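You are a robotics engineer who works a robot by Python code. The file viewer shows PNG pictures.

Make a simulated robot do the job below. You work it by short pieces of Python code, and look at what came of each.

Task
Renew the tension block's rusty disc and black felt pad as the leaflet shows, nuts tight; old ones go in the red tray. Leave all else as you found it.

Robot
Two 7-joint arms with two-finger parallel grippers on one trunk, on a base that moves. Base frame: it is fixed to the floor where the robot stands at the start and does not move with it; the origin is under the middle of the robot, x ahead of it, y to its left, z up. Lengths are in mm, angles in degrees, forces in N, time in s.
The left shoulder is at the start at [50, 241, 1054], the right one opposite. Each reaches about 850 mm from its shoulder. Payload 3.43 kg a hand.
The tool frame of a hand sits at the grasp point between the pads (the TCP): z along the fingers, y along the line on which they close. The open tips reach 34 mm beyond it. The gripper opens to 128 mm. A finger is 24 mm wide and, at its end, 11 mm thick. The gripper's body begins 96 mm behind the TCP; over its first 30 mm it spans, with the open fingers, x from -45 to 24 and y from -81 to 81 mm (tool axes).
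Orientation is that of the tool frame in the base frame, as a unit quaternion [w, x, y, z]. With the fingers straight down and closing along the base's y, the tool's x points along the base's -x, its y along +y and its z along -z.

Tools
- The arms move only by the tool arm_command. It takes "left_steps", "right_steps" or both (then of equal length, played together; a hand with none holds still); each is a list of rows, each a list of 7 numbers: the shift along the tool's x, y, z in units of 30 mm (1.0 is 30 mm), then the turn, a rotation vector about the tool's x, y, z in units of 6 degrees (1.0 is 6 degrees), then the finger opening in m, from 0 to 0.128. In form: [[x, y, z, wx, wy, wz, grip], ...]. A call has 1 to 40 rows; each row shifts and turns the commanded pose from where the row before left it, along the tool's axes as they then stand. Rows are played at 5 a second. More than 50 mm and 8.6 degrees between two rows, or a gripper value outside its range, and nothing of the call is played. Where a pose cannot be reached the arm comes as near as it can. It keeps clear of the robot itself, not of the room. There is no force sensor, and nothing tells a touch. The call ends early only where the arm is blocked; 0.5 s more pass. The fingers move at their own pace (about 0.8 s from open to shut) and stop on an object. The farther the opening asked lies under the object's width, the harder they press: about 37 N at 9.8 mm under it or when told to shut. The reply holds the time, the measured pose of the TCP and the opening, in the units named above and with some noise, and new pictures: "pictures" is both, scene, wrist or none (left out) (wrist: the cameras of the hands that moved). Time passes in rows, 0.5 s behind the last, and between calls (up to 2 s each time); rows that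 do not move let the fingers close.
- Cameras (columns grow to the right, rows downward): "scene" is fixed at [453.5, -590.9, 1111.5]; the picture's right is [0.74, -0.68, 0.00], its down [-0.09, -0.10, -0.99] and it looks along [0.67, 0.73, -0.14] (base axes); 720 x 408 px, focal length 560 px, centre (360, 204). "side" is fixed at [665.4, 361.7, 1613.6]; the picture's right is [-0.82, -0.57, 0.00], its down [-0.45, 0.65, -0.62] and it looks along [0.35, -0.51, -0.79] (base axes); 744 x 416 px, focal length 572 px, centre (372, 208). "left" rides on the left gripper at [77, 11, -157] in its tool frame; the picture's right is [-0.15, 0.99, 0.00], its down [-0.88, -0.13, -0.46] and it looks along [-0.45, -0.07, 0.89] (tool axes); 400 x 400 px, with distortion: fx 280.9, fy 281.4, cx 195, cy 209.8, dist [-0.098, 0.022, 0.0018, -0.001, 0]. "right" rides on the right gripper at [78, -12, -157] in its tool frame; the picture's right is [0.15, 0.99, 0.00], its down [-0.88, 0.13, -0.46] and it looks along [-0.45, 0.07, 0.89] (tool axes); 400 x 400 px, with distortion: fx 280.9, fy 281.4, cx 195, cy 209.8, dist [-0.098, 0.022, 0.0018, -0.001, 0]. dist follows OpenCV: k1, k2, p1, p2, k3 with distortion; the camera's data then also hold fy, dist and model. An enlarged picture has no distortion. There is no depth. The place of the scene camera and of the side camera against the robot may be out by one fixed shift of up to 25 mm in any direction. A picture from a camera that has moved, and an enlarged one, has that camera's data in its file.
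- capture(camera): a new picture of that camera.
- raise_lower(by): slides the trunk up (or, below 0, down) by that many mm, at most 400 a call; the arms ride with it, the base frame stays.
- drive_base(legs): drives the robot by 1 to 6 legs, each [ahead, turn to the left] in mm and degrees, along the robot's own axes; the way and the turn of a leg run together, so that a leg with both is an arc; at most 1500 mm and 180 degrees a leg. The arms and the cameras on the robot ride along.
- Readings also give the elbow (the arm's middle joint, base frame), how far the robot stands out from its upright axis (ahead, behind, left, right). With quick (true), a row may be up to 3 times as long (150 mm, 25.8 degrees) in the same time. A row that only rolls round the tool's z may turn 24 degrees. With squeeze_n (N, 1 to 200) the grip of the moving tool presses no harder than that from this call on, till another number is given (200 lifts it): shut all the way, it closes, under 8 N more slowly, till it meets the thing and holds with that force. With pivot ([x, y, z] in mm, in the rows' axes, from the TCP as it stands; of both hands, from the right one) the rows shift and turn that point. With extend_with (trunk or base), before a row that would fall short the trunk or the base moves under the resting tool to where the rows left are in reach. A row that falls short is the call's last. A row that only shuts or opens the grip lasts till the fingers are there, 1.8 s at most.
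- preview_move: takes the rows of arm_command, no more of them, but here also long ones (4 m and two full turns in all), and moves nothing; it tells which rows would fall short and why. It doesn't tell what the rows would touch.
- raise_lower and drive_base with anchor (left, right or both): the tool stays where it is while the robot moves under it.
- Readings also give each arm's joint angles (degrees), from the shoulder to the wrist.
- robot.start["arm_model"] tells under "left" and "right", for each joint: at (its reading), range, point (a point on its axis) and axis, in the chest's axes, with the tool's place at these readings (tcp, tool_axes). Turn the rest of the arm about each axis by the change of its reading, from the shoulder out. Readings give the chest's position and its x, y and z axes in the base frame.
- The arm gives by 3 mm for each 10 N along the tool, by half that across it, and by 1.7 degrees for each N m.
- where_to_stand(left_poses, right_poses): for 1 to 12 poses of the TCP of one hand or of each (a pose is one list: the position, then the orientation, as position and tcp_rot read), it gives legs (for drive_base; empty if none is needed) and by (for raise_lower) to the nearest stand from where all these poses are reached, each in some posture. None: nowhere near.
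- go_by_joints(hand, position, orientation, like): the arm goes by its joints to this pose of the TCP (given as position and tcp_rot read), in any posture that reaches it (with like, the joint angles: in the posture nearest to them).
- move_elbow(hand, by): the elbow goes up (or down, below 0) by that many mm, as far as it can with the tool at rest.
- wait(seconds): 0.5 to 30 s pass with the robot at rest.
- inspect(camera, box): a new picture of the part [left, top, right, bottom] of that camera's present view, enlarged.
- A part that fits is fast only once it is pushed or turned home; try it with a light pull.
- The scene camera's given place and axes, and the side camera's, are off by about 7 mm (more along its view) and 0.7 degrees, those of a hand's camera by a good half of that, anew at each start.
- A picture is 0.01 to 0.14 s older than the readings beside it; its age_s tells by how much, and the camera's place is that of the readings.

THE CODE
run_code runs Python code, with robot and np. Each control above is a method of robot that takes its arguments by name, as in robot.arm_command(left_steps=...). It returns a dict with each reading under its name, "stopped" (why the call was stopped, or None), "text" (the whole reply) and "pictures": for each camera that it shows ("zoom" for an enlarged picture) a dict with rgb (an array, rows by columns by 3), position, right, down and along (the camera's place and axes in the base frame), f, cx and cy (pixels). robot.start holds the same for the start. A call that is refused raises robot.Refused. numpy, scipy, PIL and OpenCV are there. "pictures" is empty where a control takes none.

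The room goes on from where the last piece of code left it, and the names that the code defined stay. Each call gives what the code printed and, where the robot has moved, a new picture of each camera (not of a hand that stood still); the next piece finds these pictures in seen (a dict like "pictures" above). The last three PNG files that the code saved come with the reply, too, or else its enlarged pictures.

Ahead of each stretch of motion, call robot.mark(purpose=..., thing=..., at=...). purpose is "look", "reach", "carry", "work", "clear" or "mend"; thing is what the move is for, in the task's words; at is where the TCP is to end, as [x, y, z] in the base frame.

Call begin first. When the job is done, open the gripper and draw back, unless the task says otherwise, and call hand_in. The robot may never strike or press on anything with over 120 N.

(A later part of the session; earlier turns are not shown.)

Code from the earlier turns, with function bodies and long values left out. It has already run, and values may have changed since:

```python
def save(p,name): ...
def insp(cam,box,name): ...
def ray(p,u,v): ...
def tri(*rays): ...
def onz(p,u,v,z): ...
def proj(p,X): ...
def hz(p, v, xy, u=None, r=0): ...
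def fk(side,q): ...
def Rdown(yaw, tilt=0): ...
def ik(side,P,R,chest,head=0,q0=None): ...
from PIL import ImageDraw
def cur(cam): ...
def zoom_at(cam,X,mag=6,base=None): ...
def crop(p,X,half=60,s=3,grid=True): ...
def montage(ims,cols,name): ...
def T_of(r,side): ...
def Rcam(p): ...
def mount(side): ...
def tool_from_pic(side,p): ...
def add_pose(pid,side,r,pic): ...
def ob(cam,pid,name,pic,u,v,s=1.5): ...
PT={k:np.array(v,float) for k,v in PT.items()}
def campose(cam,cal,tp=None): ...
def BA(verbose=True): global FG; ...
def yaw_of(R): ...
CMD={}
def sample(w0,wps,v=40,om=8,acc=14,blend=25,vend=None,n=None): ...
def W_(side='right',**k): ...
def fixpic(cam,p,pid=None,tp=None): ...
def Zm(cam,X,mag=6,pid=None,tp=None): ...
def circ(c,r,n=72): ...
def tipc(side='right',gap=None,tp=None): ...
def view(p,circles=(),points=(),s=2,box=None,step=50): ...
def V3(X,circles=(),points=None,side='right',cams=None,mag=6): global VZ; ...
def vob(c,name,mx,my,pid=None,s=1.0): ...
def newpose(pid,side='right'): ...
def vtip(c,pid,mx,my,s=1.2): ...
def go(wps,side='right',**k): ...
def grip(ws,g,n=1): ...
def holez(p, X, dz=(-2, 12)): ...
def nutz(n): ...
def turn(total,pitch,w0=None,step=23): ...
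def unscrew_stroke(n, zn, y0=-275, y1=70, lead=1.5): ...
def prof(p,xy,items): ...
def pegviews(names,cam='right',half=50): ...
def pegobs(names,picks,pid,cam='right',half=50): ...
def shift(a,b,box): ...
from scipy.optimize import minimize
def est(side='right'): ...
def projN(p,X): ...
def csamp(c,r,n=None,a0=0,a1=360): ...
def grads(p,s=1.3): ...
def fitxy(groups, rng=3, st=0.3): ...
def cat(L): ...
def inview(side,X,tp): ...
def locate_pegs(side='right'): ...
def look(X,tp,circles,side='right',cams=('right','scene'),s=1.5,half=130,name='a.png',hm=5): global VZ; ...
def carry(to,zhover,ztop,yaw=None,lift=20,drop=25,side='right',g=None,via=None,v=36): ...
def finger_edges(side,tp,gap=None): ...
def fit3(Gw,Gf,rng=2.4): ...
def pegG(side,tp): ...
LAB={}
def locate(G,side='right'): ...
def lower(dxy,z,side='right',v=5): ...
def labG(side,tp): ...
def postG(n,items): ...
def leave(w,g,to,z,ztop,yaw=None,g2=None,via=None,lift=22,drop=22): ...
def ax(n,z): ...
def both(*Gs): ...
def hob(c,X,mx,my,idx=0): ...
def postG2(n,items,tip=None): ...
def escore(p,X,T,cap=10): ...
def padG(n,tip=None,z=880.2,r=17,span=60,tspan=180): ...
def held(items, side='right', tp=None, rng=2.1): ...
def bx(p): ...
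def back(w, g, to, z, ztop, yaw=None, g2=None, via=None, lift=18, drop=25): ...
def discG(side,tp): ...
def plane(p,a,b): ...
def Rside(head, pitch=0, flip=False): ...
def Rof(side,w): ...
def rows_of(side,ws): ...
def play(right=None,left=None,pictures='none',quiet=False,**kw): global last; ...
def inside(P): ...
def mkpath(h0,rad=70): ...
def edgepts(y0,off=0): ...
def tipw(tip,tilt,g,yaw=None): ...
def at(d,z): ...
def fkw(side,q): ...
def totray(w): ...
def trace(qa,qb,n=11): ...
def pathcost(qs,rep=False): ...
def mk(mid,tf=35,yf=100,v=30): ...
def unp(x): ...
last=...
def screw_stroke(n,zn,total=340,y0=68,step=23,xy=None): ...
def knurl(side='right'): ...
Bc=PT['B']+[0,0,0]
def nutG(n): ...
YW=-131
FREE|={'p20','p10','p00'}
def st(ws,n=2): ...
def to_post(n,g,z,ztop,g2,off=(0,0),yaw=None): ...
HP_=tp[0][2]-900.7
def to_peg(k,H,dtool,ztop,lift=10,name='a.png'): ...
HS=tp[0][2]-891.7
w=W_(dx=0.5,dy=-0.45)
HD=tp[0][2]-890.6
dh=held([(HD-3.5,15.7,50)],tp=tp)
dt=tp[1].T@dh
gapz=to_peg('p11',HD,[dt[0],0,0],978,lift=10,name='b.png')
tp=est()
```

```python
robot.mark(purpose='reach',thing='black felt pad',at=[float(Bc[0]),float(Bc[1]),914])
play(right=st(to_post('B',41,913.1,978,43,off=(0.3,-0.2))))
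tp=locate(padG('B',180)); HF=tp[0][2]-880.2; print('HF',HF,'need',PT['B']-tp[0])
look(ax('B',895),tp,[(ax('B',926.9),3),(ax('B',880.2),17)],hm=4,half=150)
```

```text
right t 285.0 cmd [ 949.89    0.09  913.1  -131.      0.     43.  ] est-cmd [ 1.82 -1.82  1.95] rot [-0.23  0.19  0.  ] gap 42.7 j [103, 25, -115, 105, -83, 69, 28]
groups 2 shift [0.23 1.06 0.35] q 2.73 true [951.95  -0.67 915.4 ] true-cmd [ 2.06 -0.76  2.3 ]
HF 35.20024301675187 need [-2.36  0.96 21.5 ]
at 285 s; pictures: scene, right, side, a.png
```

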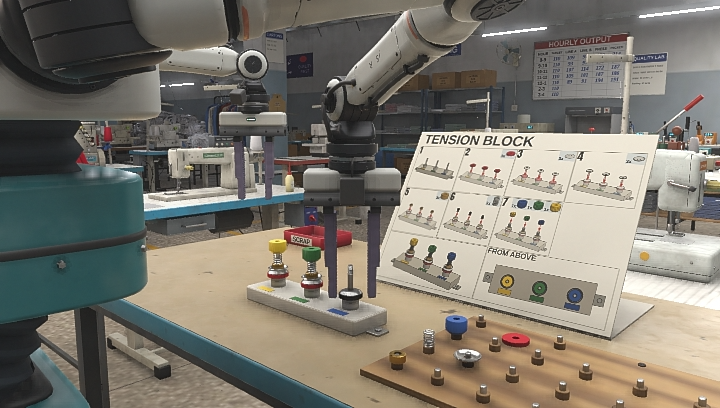

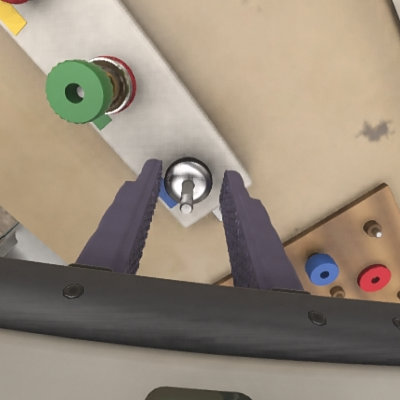

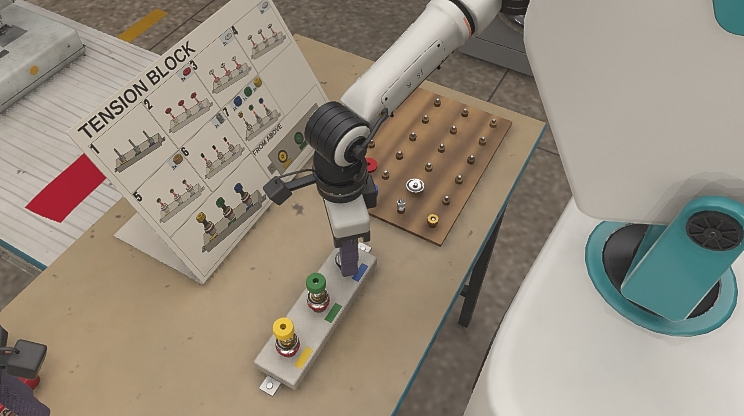

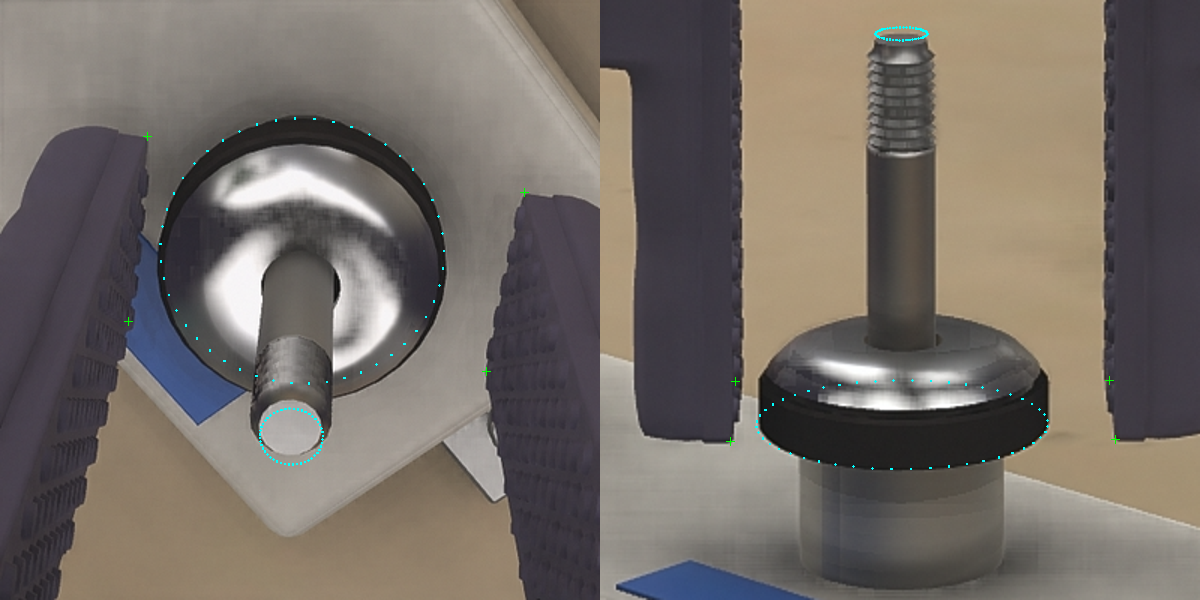

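```python
w=W_(dx=-1.6,dy=1.3,dz=-1.2,g=40); play(right=[w,w,np.array([*w[:5],27])])
tp=locate(padG('B',180)); HF=tp[0][2]-880.2; print('HF',HF,'need',PT['B']-tp[0])
look(ax('B',895),tp,[(ax('B',926.9),3),(ax('B',880.2),17)],hm=4,half=150)
SP=np.array([848,45,840.4])
w=CMD['right']['w']
ws=sample(w,[[w[0],w[1],976,YW,0,27],[SP[0],SP[1],965,-123,0,27],[SP[0],SP[1],877,-123,0,27]],v=20,om=6,acc=5,blend=[10,30],vend=4)
print(len(ws),robot.preview_move(right_steps=rows_of('right',ws+[np.array([SP[0]+20,SP[1]-12,900,-213,0,42]),np.array([SP[0]+20,SP[1]-12,874,-213,0,42])]))['text'][:150])
print(robot.preview_move(left_steps=rows_of('left',[np.array([900,250,990,50,0,44]),np.array([SP[0],SP[1],950,50,0,44]),np.array([SP[0],SP[1],874,50,0,44])]))['text'][:150])
```

```text
right t 286.5 cmd [ 948.29    1.39  911.9  -131.      0.     27.  ] est-cmd [ 0.89 -1.58  1.37] rot [-0.2   0.14  0.11] gap 32.7 j [103, 25, -115, 106, -83, 68, 28]
groups 2 shift [ 0.52  0.71 -0.22] q 2.69 true [949.71   0.52 913.05] true-cmd [ 1.42 -0.87  1.15]
HF 32.84935007623562 need [-0.12 -0.23 23.85]
17 every row is in reach
every row is in reach
at 287 s; pictures: scene, right, side, a.png
```

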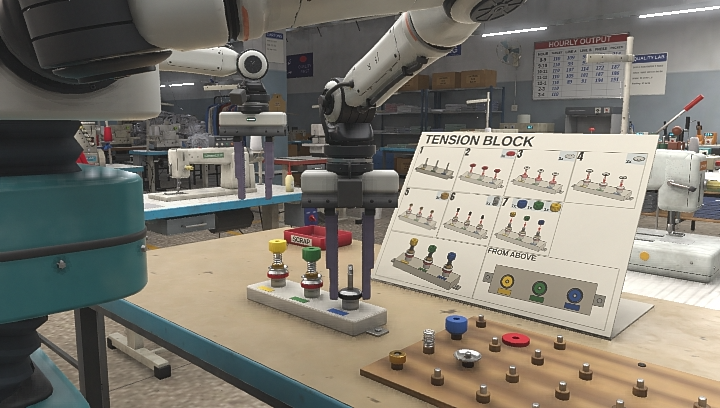

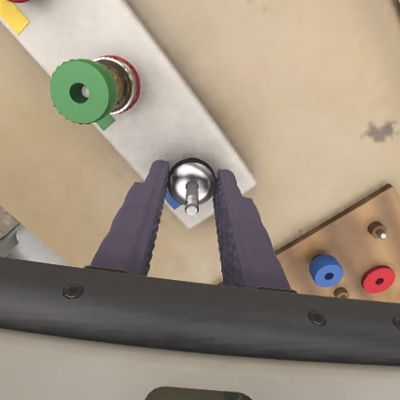

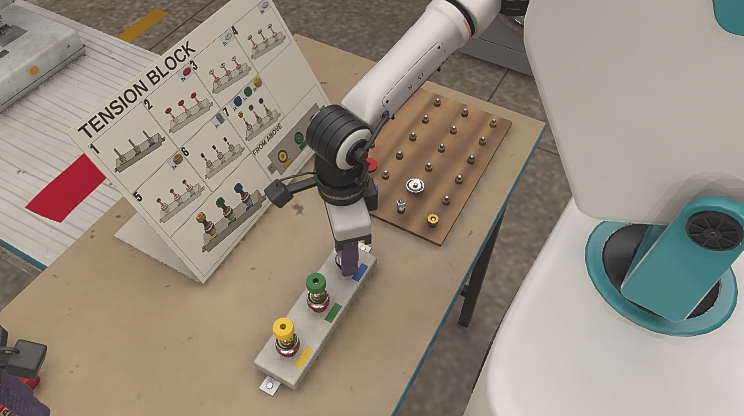

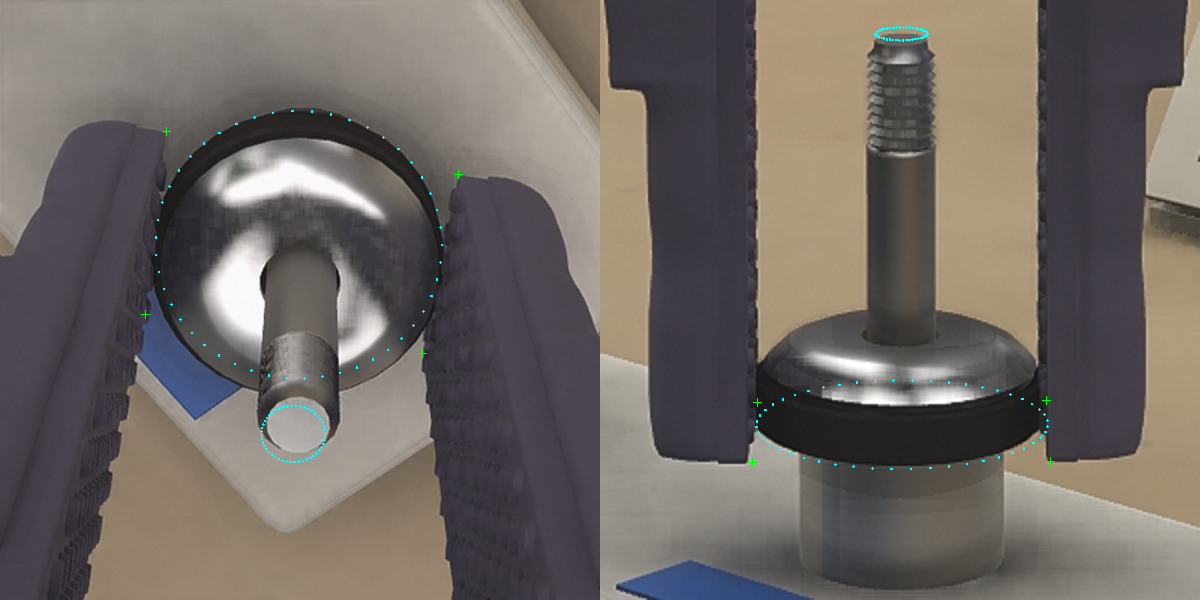

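```python
robot.mark(purpose='carry',thing='black felt pad with the lower disc',at=[float(SP[0]),float(SP[1]),874.2])
w=CMD['right']['w']
ws=sample(w,[[w[0]+0.6,w[1]-0.3,976,YW,0,27],[SP[0],SP[1],965,-123,0,27],[SP[0],SP[1],873.2,-123,0,27]],v=18,om=6,acc=4,blend=[10,30],vend=3)
play(right=st(ws))
tp=est(); c=np.array([*tp[0][:2],846.4])
look(c,tp,[(c,17)],hm=4,half=150)
```

```text
right t 290.8 cmd [ 848.    45.   873.2 -123.     0.    27. ] est-cmd [ 0.49 -1.66  0.92] rot [-0.01  0.24  0.08] gap 32.7 j [100, 16, -118, 119, -93, 63, 45]
at 291 s; pictures: scene, right, side, a.png
```

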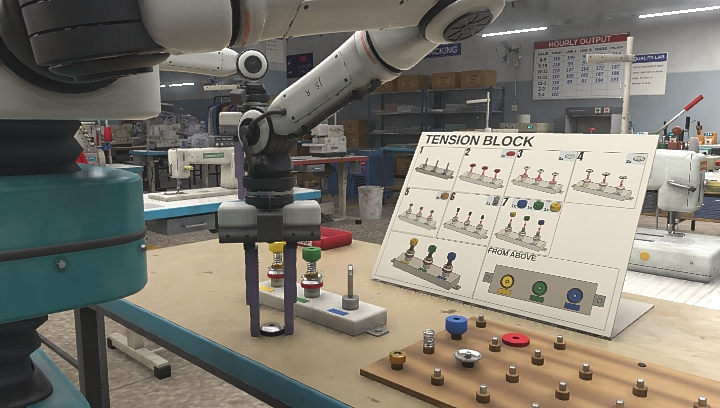

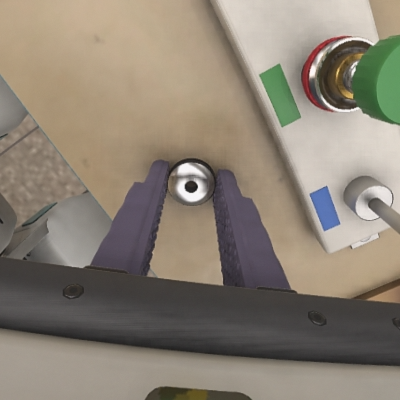

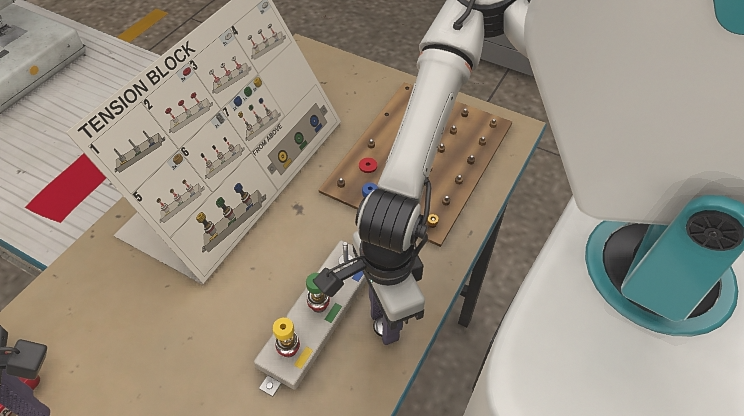

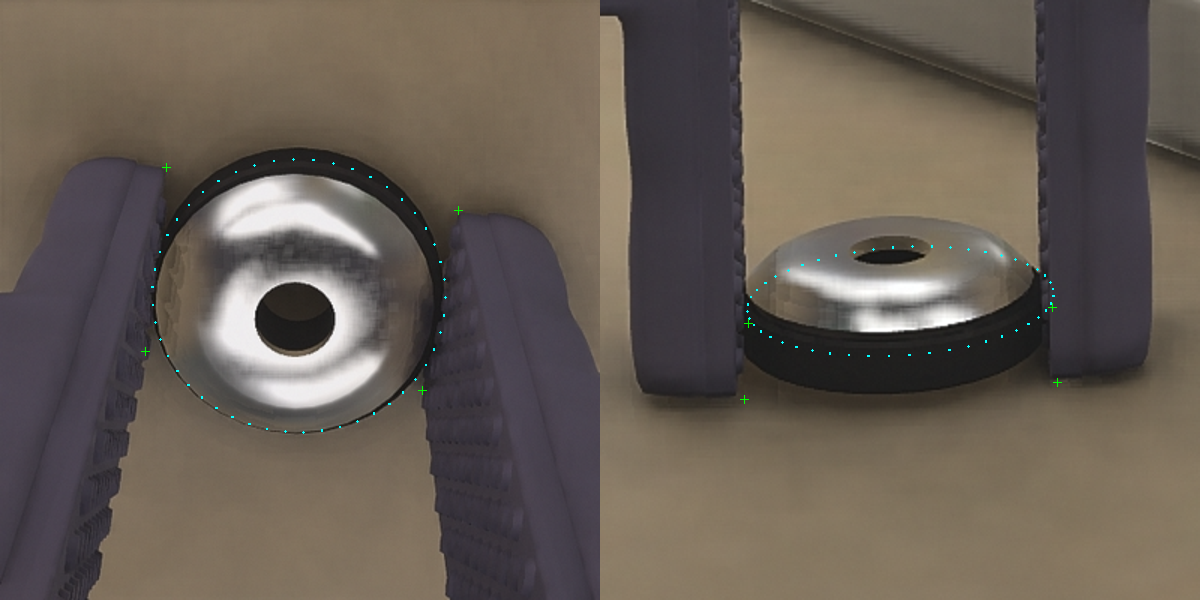

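```python
robot.mark(purpose='work',thing='lower disc',at=[float(SP[0]+17),float(SP[1]-11),881])
w=W_(g=42); play(right=st([w,W_(g=42,z=876.5),W_(g=42,z=879.5),W_(g=42,z=880.6)]))
tp=est()
# place of the pad and disc from the scene camera and the hand camera
def circG(c,r,span=180,signed=1,mag=4):
    def G(side,tp):
        a=yaw_of(tp[1])+180; p=Zm(side,c,mag,tp=tp); p['signed']=signed; return [(p,*csamp(c,r,80,a-span,a+span))]
    return G
X,T=finger_edges('right',tp); d,q=fit3([],[(Zm('scene',X.mean(0),6),X,T)]); print('finger fit',d,q); tp=(tp[0]+d,tp[1]); print(tp[0],'tips',tp[0][2]-33.8)
c=np.array([*tp[0][:2],840.9]); dd,q=fitxy(circG(c,16.9,60)('right',tp)); PADC=c+[dd[0],dd[1],0]; print('pad',PADC,q)
look(PADC+[0,0,6],tp,[(PADC,16.9),(PADC+[0,0,5.5],16.5),(PADC+[0,0,9.8],4.6)],hm=4,half=150)
```

```text
right t 293.0 cmd [ 848.    45.   880.6 -123.     0.    42. ] est-cmd [ 0.06 -1.7   0.82] rot [-0.11  0.17  0.21] gap 42.1 j [101, 16, -118, 120, -92, 63, 45]
finger fit [ 0.95 -0.11  0.27] 2.53
[849.01  43.19 881.69] tips 847.8938119274993
pad [848.85  43.55 840.9 ] 3.73
at 293 s; pictures: scene, right, side, a.png
```

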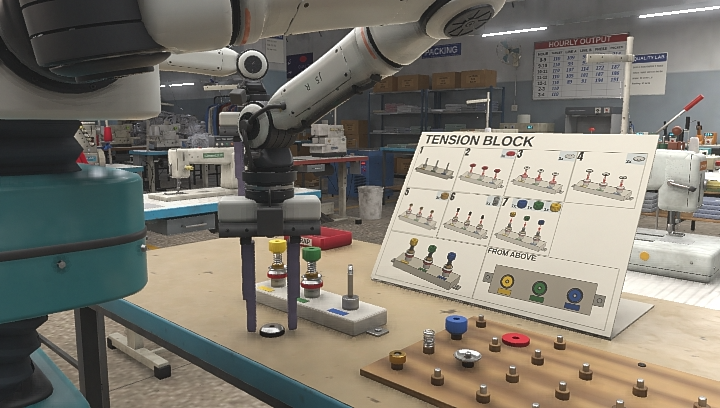

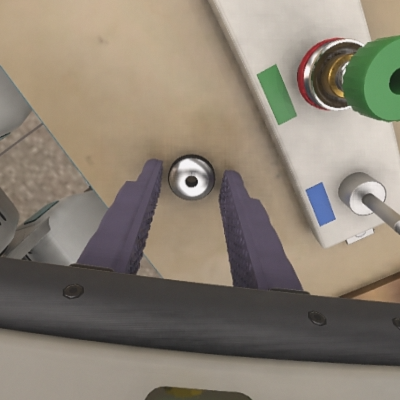

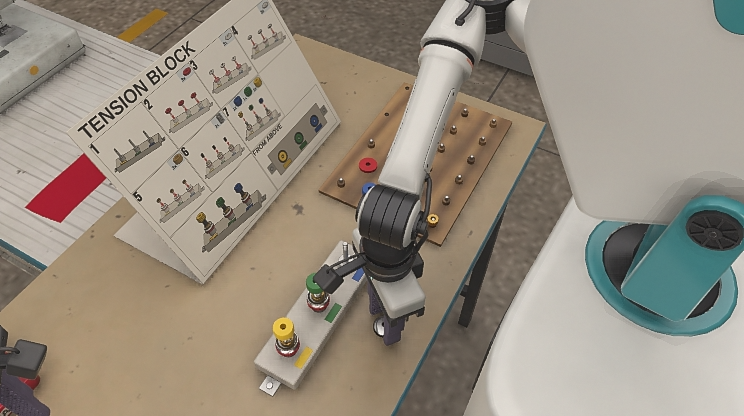

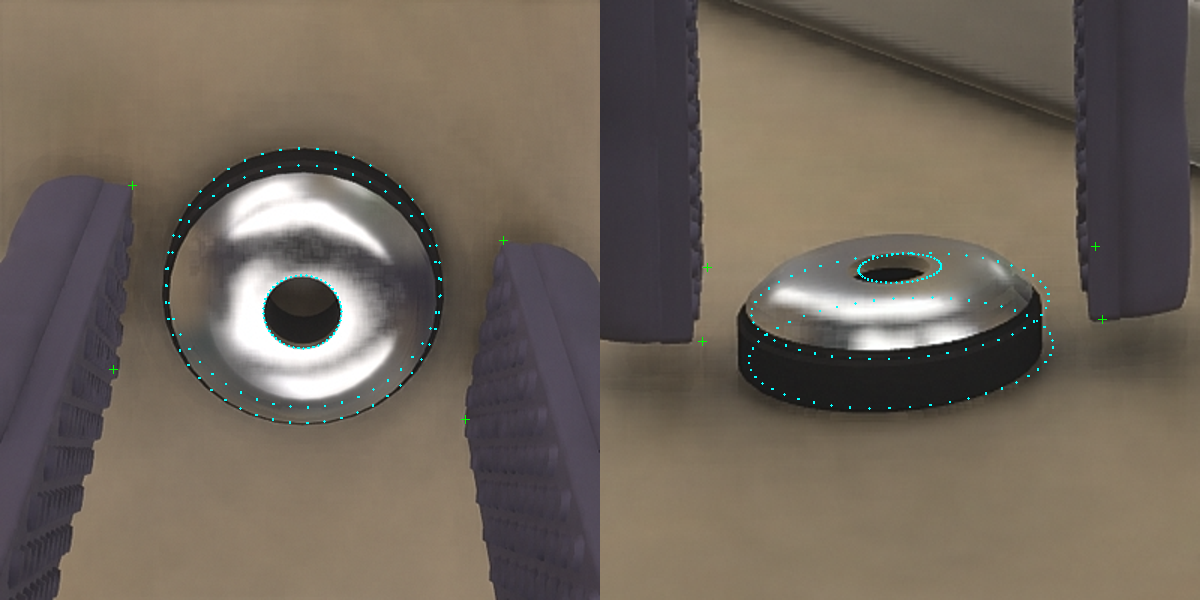

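```python
U=CMD['right']['R'][:,1].copy(); PADC=np.array([847.9,44.1,840.4])
w=CMD['right']['w']; t=w.copy(); t[:3]+=19*U; t[2]-=0.5
a=w.copy(); a[:3]+=4*U; a[2]-=0.5
play(right=st(sample(w,[a,t],v=2.5,acc=2,blend=1)))
tp=est()
look(PADC+U*10+[0,0,6],tp,[(PADC+[0,0,.5],16.9)],hm=3.5,half=160)
```

```text
right t 295.3 cmd [ 863.93   34.65  880.1  -123.      0.     42.  ] est-cmd [-0.25 -1.04  0.01] rot [-0.05  0.27  0.14] gap 42.1 j [101, 19, -118, 118, -92, 63, 41]
at 295 s; pictures: scene, right, side, a.png
```

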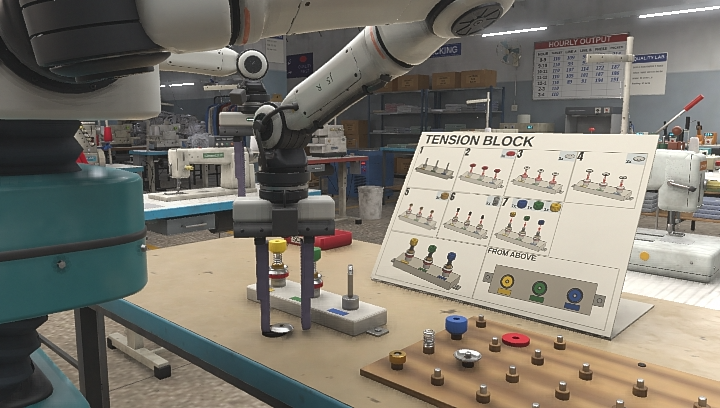

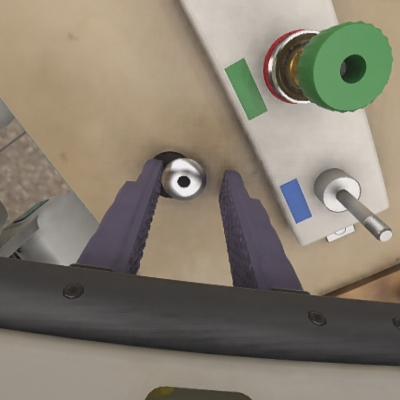

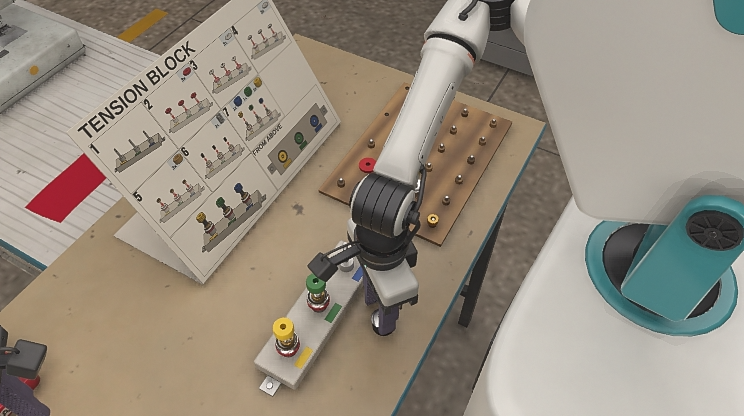

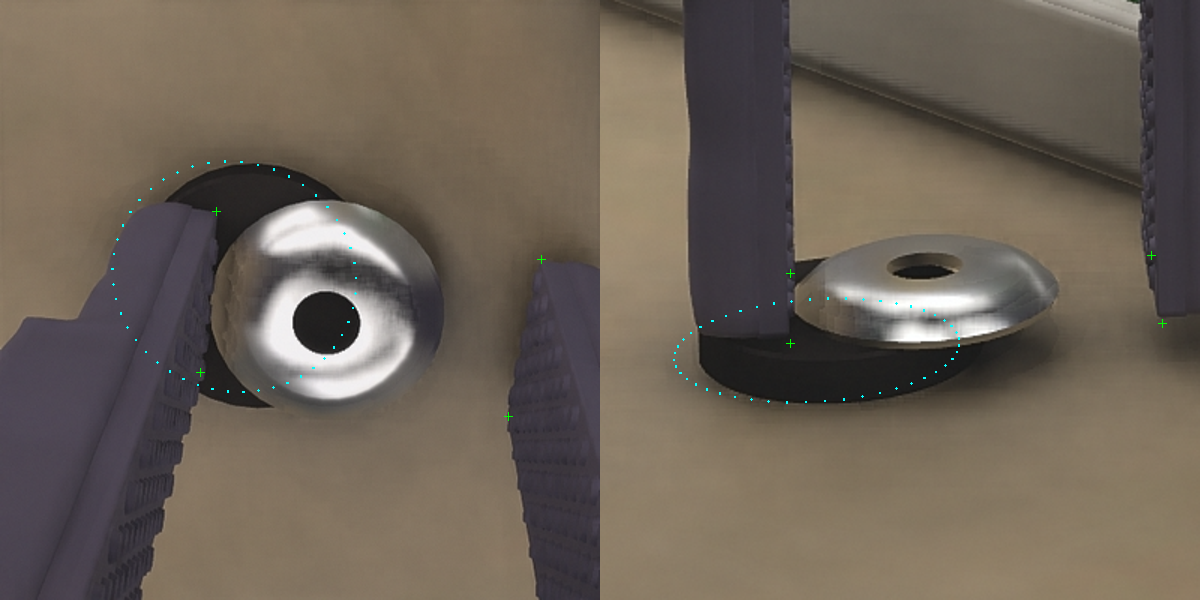

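```python
w=CMD['right']['w']; t=w.copy(); t[:3]+=4*U
play(right=st(sample(w,[t],v=2,acc=2)))
tp=est()
look(PADC+U*14+[0,0,6],tp,[(PADC+2.5*U+[0,0,.5],16.9)],hm=3.5,half=160)
```

```text
right t 296.4 cmd [ 867.29   32.47  880.1  -123.      0.     42.  ] est-cmd [-0.62 -1.24  1.86] rot [-0.07  0.24  0.12] gap 42.1 j [101, 19, -118, 118, -91, 64, 40]
at 296 s; pictures: scene, right, side, a.png
```

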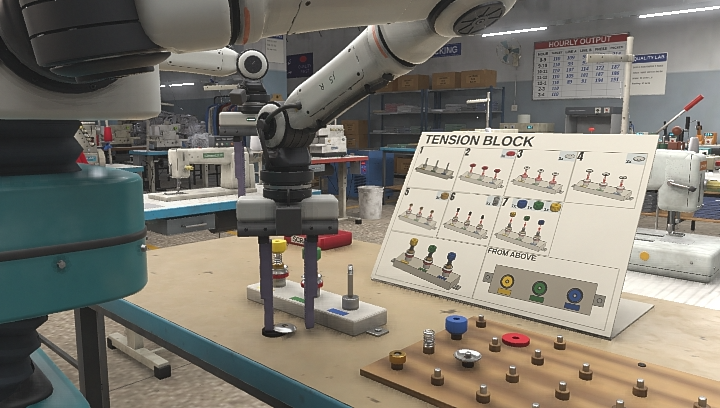

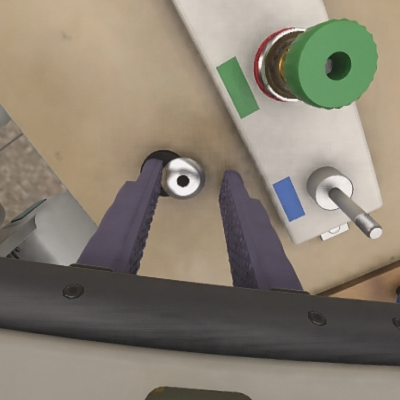

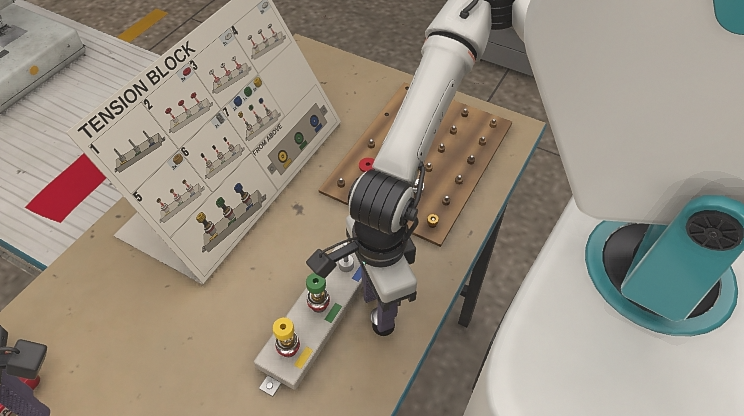

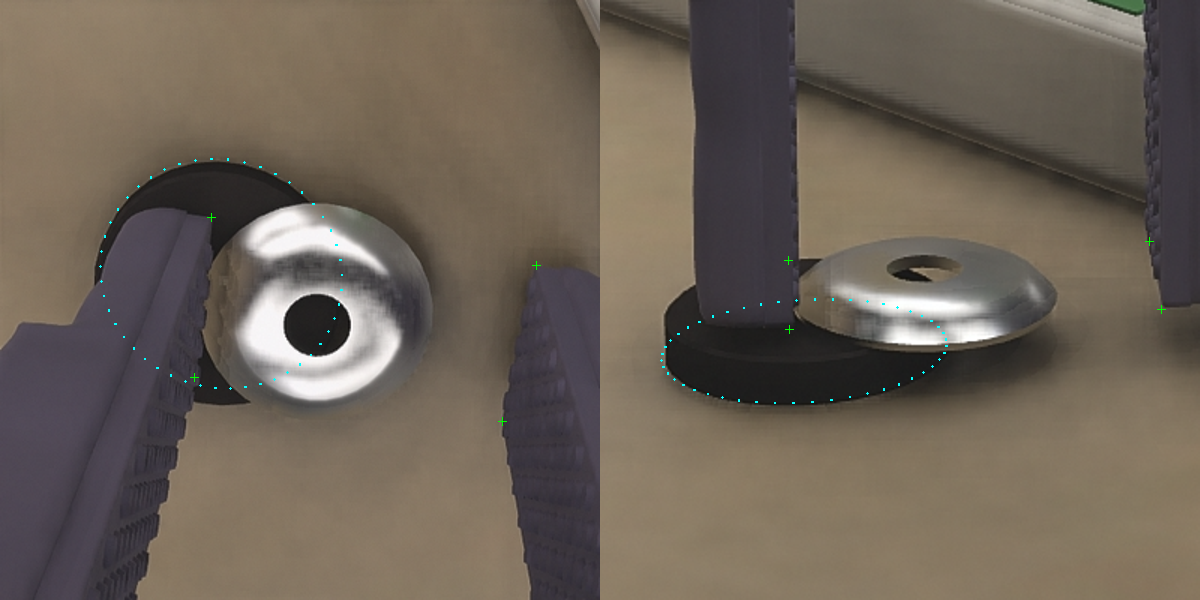

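```python
RP=PT['pad'].copy()
robot.mark(purpose='reach',thing='new red felt pad',at=[float(RP[0]),float(RP[1]),882.4])
w=W_(g=46)
ws=[w]+sample(w,[[w[0],w[1],978,-123,0,46],[990,-110,978,-140,0,44],[RP[0],RP[1],935,-146,0,43],[RP[0],RP[1],881.6,-146,0,43]],v=36,om=8,acc=9,blend=[40,40,25],vend=5)
play(right=st(ws))
tp=locate(circG(RP-[0,0,5.4],16.9,60)); print('need',RP-tp[0],'tips',tp[0][2]-33.8)
look(RP,tp,[(RP,4.6),(RP-[0,0,5.4],16.9)],hm=4,half=150)
look(PADC+U*12+[0,0,5],tp,[(PADC+2.5*U+[0,0,.5],16.9)],cams=('scene','side'),half=120,name='b.png')
```

```text
right t 301.0 cmd [1048.38 -203.05  881.6  -146.      0.     43.  ] est-cmd [ 1.31 -0.69  0.51] rot [-0.29 -0.15  0.21] gap 42.9 j [100, 45, -120, 86, -81, 67, 4]
groups 1 shift [-1.09  0.59 -1.26] q 3.16 true [1048.6  -203.15  880.85] true-cmd [ 0.22 -0.1  -0.75]
need [ -0.22   0.1  -26.75] tips 847.0522007376958
at 301 s; pictures: scene, right, side, a.png, b.png
```

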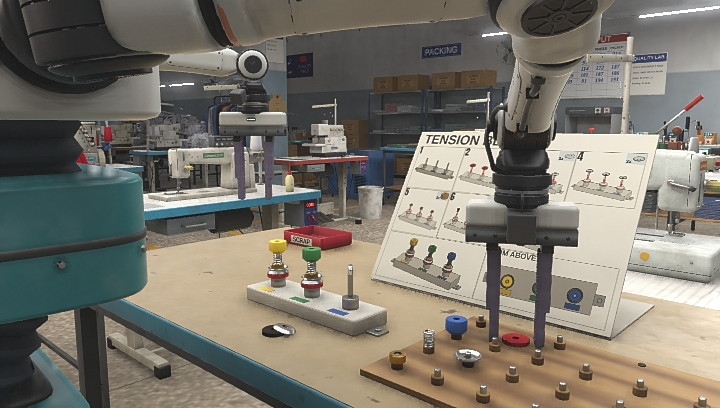

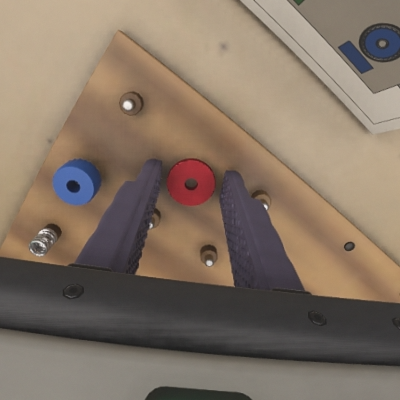

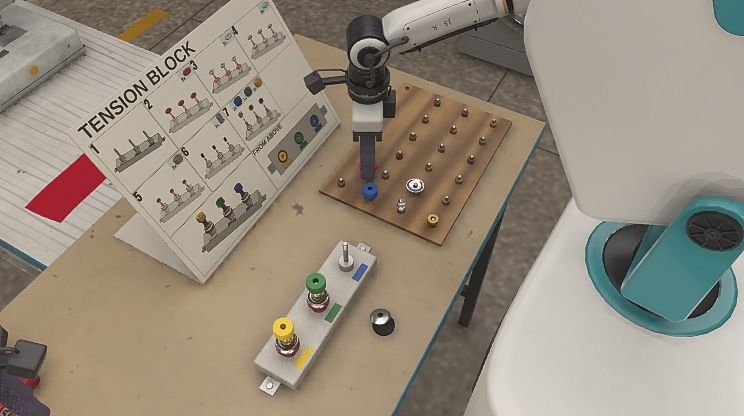

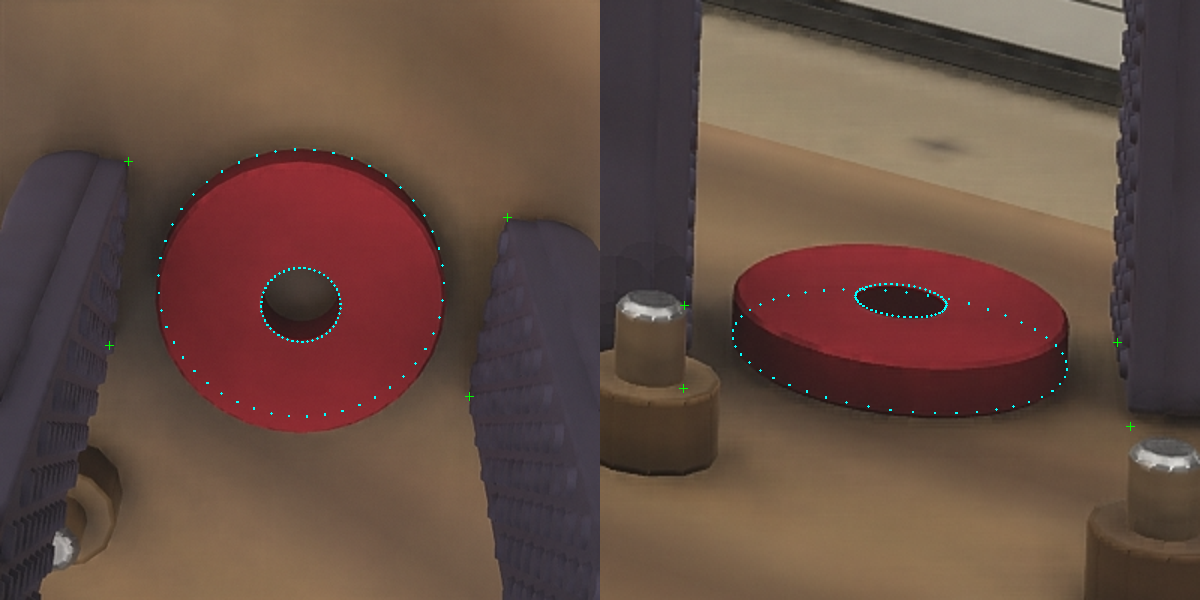

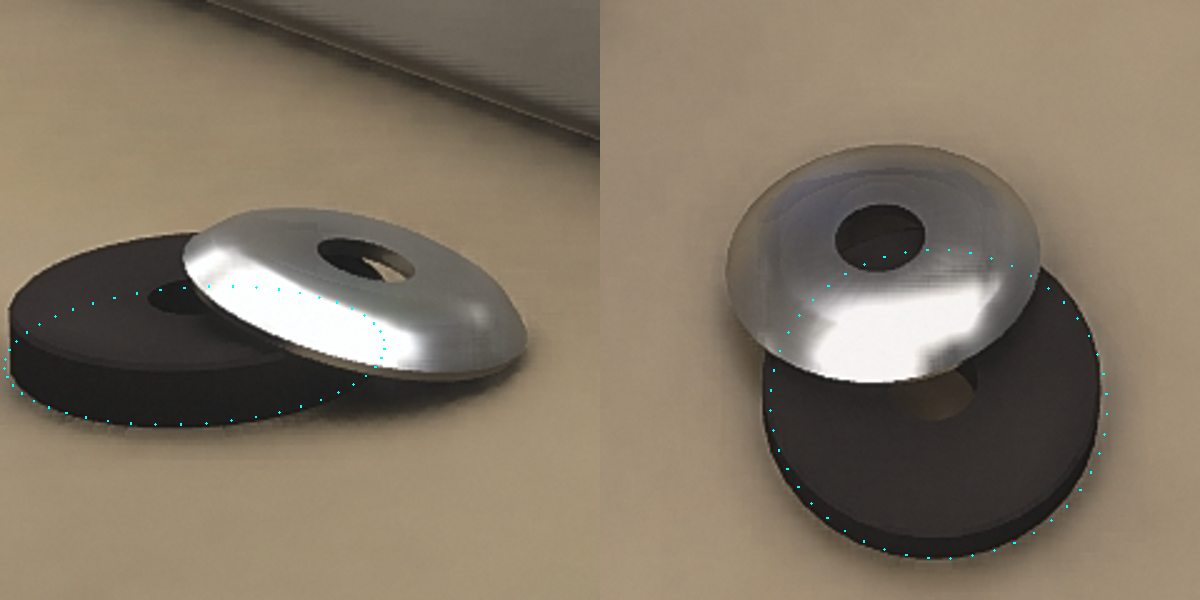

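```python
play(right=[W_(g=27)],quiet=True); print(last['right_finger_gap']); HF=34.2
def labS(n,side,tp):
    Q=LAB[n]; X=np.vstack([Q[i]+np.linspace(.1,.9,12)[:,None]*(Q[(i+1)%4]-Q[i]) for i in range(4)]); T=np.repeat([(Q[(i+1)%4]-Q[i])/np.linalg.norm(Q[(i+1)%4]-Q[i]) for i in range(4)],12,0)
    return (Zm(side,Q.mean(0),4,tp=tp),X,T)
def blueG(tip=100):
    def G(side,tp):
        a=yaw_of(tp[1])+180
        out=[(Zm(side,PT['G'],5,tp=tp),*csamp(PT['G'],4.4,60))]
        if tip:
            q=Zm(side,ax('B',926.9),6,tp=tp); q['signed']=-1; out.append((q,*csamp(ax('B',926.9),3,50,a+180-tip,a+180+tip)))
        return out
    return G
def to_hover(n,H,dtool,ztop,yaw=None,tilt=0):
    w=CMD['right']['w']; yaw=YW if yaw is None else yaw; t=PT[n]-Rdown(yaw)@np.array(dtool,float); zh=926.9+H+1.8
    return sample(w,[[w[0],w[1],ztop-35,w[3],0,w[5]],[(w[0]+t[0])/2,t[1]-70,ztop,(w[3]+yaw)/2,0,w[5]],[t[0],t[1],ztop,yaw,0,w[5]],[t[0],t[1],zh,yaw,0,w[5]]],v=34,om=8,acc=9,blend=[30,40,10],vend=5)
robot.mark(purpose='carry',thing='new red felt pad',at=[float(Bc[0]),float(Bc[1]),914.4])
play(right=st(to_hover('B',HF,[0,0,0],980)))
tp=locate(blueG(80)); c=tp[0]-[0,0,HF]
dh=held([(HF-5.9,4.6,90)],tp=tp); need=PT['B']-tp[0]-dh; print('need',need)
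look(ax('B',926),tp,[(ax('B',926.9),3),(ax('B',880.2),12),(ax('B',864.7),12),(c+dh+[0,0,5.9],4.6),(c+dh+[0,0,.5],16.9)],hm=4)
```

```text
32.8
right t 305.1 cmd [ 949.59    0.29  962.9  -131.      0.     27.  ] est-cmd [-0.76 -0.23  0.98] rot [-0.08  0.07  0.02] gap 32.8 j [109, 26, -113, 107, -77, 72, 27]
groups 2 shift [ 0.44  0.97 -0.21] q 2.81 true [949.27   1.03 963.67] true-cmd [-0.32  0.74  0.77]
held offset [-0.48 -0.62  0.  ] tool [-0.79  0.05  0.  ] q 3.37
need [  0.8   -0.11 -26.77]
at 305 s; pictures: scene, right, side, a.png
```

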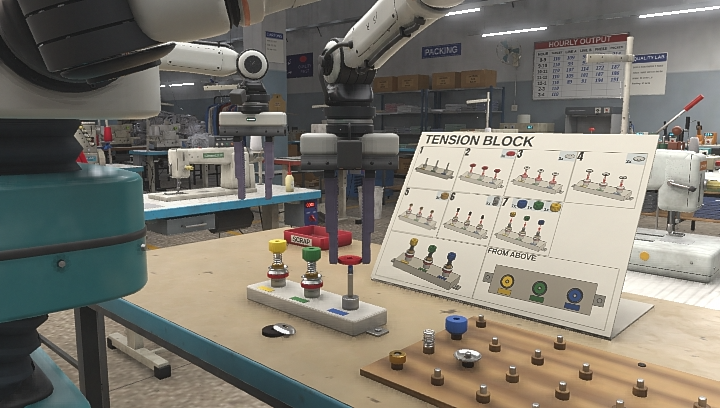

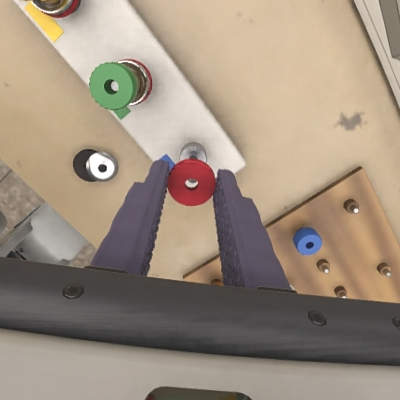

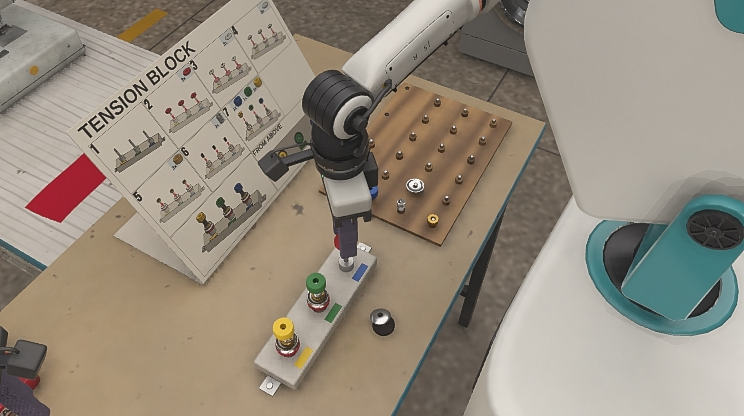

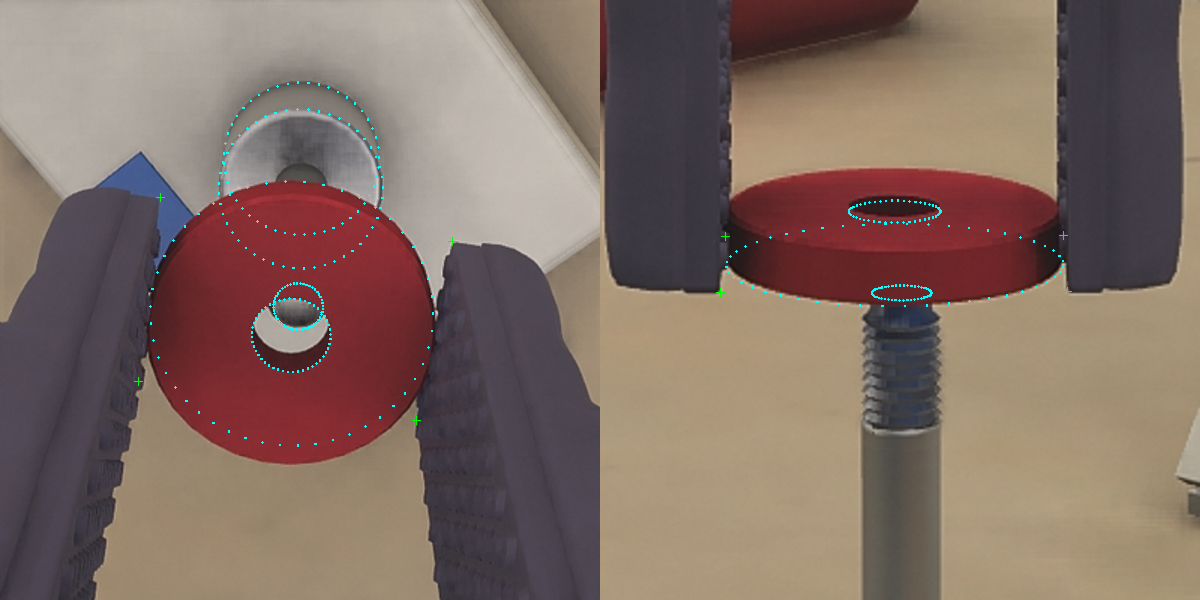

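```python
def thread(need,zmid,zend,k=0.75):
    play(right=lower(np.array(need[:2])*k,zmid,v=4),quiet=True)
    lag=est()[0][2]-zmid; print('lag on the post',round(lag,1),'gap',last['right_finger_gap'])
    if lag>3.6: raise RuntimeError('held up')
    w=CMD['right']['w']; play(right=st(sample(w,[W_(z=zend)],v=8,acc=5,vend=4)))
thread([0.7,-0.25],950,912.6)
tp=locate(blueG(180))
look(ax('B',895),tp,[(ax('B',926.9),3),(ax('B',880.7),16.9)],hm=4,half=150)
# the leaning disc: fit place and tilt in the two fixed cameras
def tcirc(c,n,r,N=72):
    a=np.cross(n,[0,1,0]);a/=np.linalg.norm(a);b=np.cross(n,a);t=np.linspace(0,2*np.pi,N,endpoint=False)
    return c+r*(np.cos(t)[:,None]*a+np.sin(t)[:,None]*b),-np.sin(t)[:,None]*a+np.cos(t)[:,None]*b
c0=PADC+U*17+[0,0,5]; pS=Zm('scene',c0,6); pD=Zm('side',c0,6)
def dn(x): n=np.array([x[3],x[4],1.]); return n/np.linalg.norm(n)
def dcost(x):
    n=dn(x); c=x[:3]; s=0
    X,T=tcirc(c,n,15.7,120); s+=escore(pD,X,T); m=((X-c)@(pS['position']-c))>-15.7*200; s+=escore(pS,X[m],T[m])
    X,T=tcirc(c+3.45*n,n,4.6,60); s+=escore(pD,X,T)+escore(pS,X,T); return -s
best=None; rs=np.random.RandomState(1)
for k in range(40):
    x0=np.r_[c0+rs.randn(3)*[1.2,1.2,.6],0.3*U[:2]+rs.randn(2)*0.04]
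    s=minimize(dcost,x0,method='Nelder-Mead',options=dict(maxfev=500,initial_simplex=np.vstack([x0,x0+np.diag([.5,.5,.5,.03,.03])])))
    if best is None or s.fun<best.fun: best=s
LC=best.x[:3]; LN=dn(best.x); print('disc',LC,'normal',LN,'tilt',np.degrees(np.arccos(LN[2])),'toward',np.degrees(np.arctan2(LN[1],LN[0])))
dd,q=fitxy([(pD,*csamp(PADC+2.5*U+[0,0,5.5],16.9,60,60,250)),(pS,*csamp(PADC+2.5*U+[0,0,.5],16.9,60,150,270))]); BP=PADC+2.5*U+[dd[0],dd[1],0]; print('pad',BP,'offset',LC-BP)
def vw(p):
    u,v=proj(p,c0-5*U); b=(int(u)-130,int(v)-100,int(u)+130,int(v)+100); im=view(p,[(BP+[0,0,5.5],16.9)],[],2.3,b); d=ImageDraw.Draw(im)
    for X in np.vstack([tcirc(LC,LN,15.7,48)[0],tcirc(LC+3.45*LN,LN,4.6,24)[0]]):
        a,e=(proj(p,X)-b[:2])*2.3; d.ellipse([a-1,e-1,a+1,e+1],fill=(255,0,0))
    return im
montage([vw(pS),vw(pD)],2,'b.png')
```

```text
lag on the post -0.1 gap 32.8
right t 308.4 cmd [ 950.12    0.11  912.6  -131.      0.     27.  ] est-cmd [-0.02 -0.07  1.09] rot [-0.04 -0.08  0.12] gap 32.7 j [104, 25, -116, 106, -83, 67, 28]
groups 2 shift [ 0.33  0.38 -0.06] q 3.33 true [950.42   0.42 913.64] true-cmd [0.31 0.32 1.04]
disc [862.09  34.9  845.5 ] normal [ 0.22 -0.15  0.96] tilt 15.378620204719542 toward -35.21549653466278
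pad [849.95  41.65 840.4 ] offset [12.13 -6.75  5.1 ]
at 308 s; pictures: scene, right, side, a.png, b.png
```

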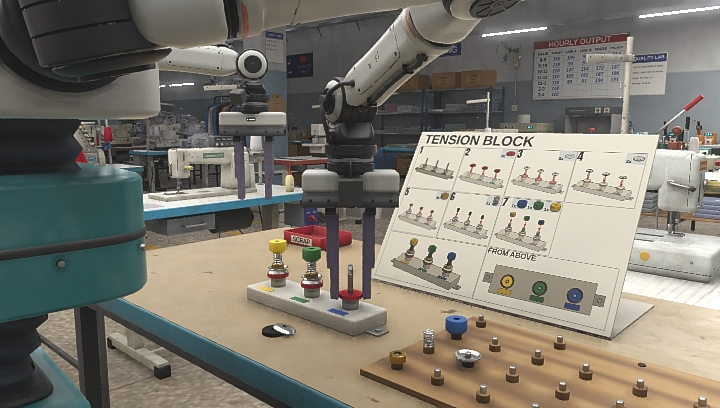

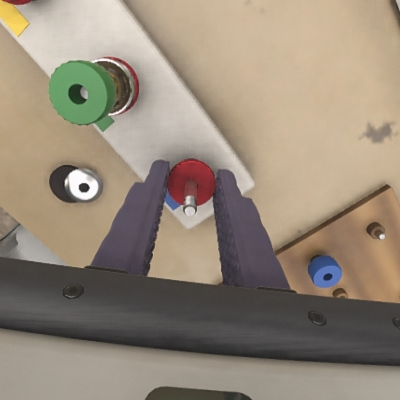

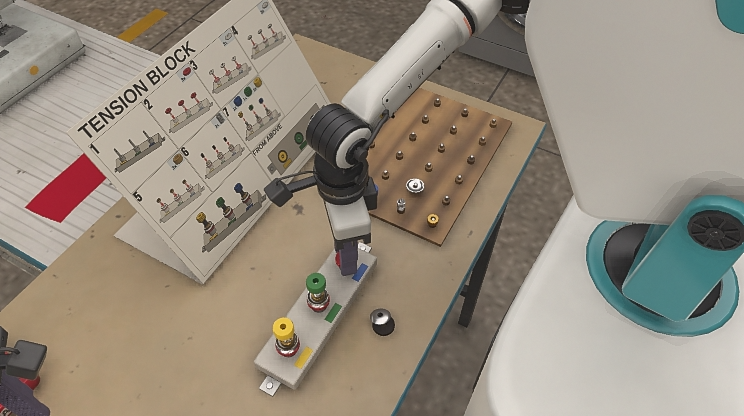

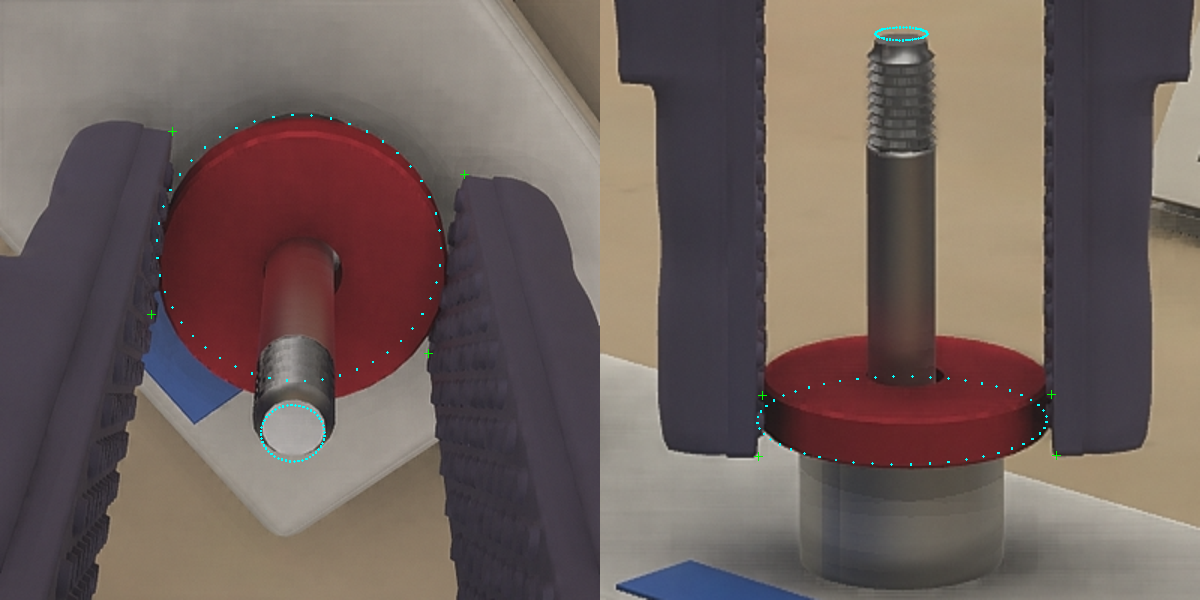

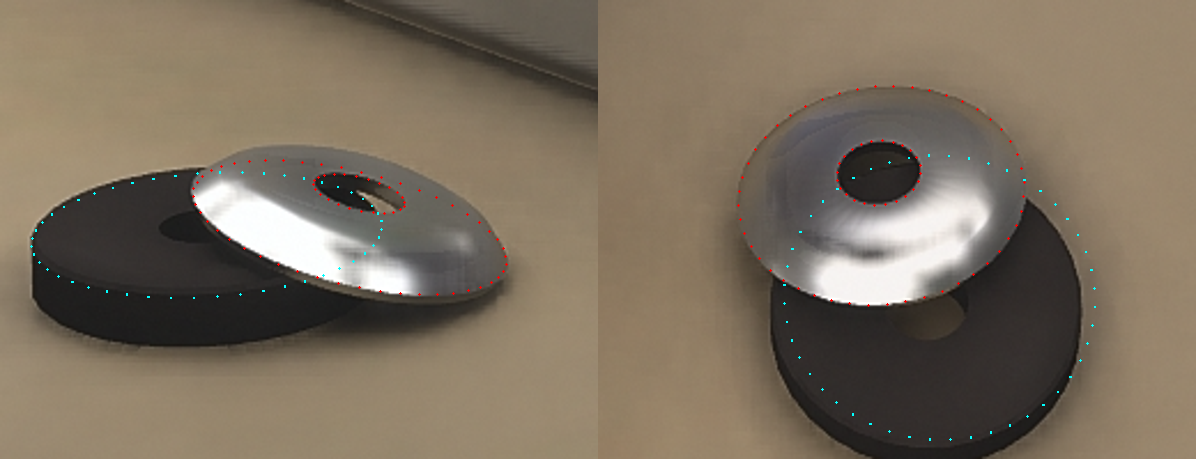

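```python
import inspect as _i
print(PT)
tp=est('right')
LCv=np.array(LC); print(LC,BP)
ims=[]
for c in ('scene','side'):
    p=Zm(c,np.array([900,20,870.]),3); ims.append(view(p,s=1.2))
montage(ims,1,'a.png')
```

```text
{'Y': array([935.08, 159.79, 936.97]), 'G': array([942.43,  80.11, 936.85]), 'B': array([949.59,   0.29, 936.9 ]), 'pad': array([1048.38, -203.05,  854.11]), 'p21': array([1007.98, -199.66,  863.88]), 'p22': array([1012.91, -254.41,  863.89]), 'p00': array([ 883.93, -155.83,  863.9 ]), 'p01': array([ 888.78, -210.47,  863.9 ]), 'p02': array([ 893.71, -265.22,  863.92]), 'p10': array([ 943.5 , -150.55,  863.92]), 'p11': array([ 948.32, -205.2 ,  863.92]), 'p12': array([ 953.33, -259.83,  863.88]), 'p20': array([1003.02, -145.15,  863.93]), 'p30': array([1062.75, -139.68,  863.92])}
[862.09  34.9  845.5 ] [849.95  41.65 840.4 ]
at 308 s; pictures: a.png
```

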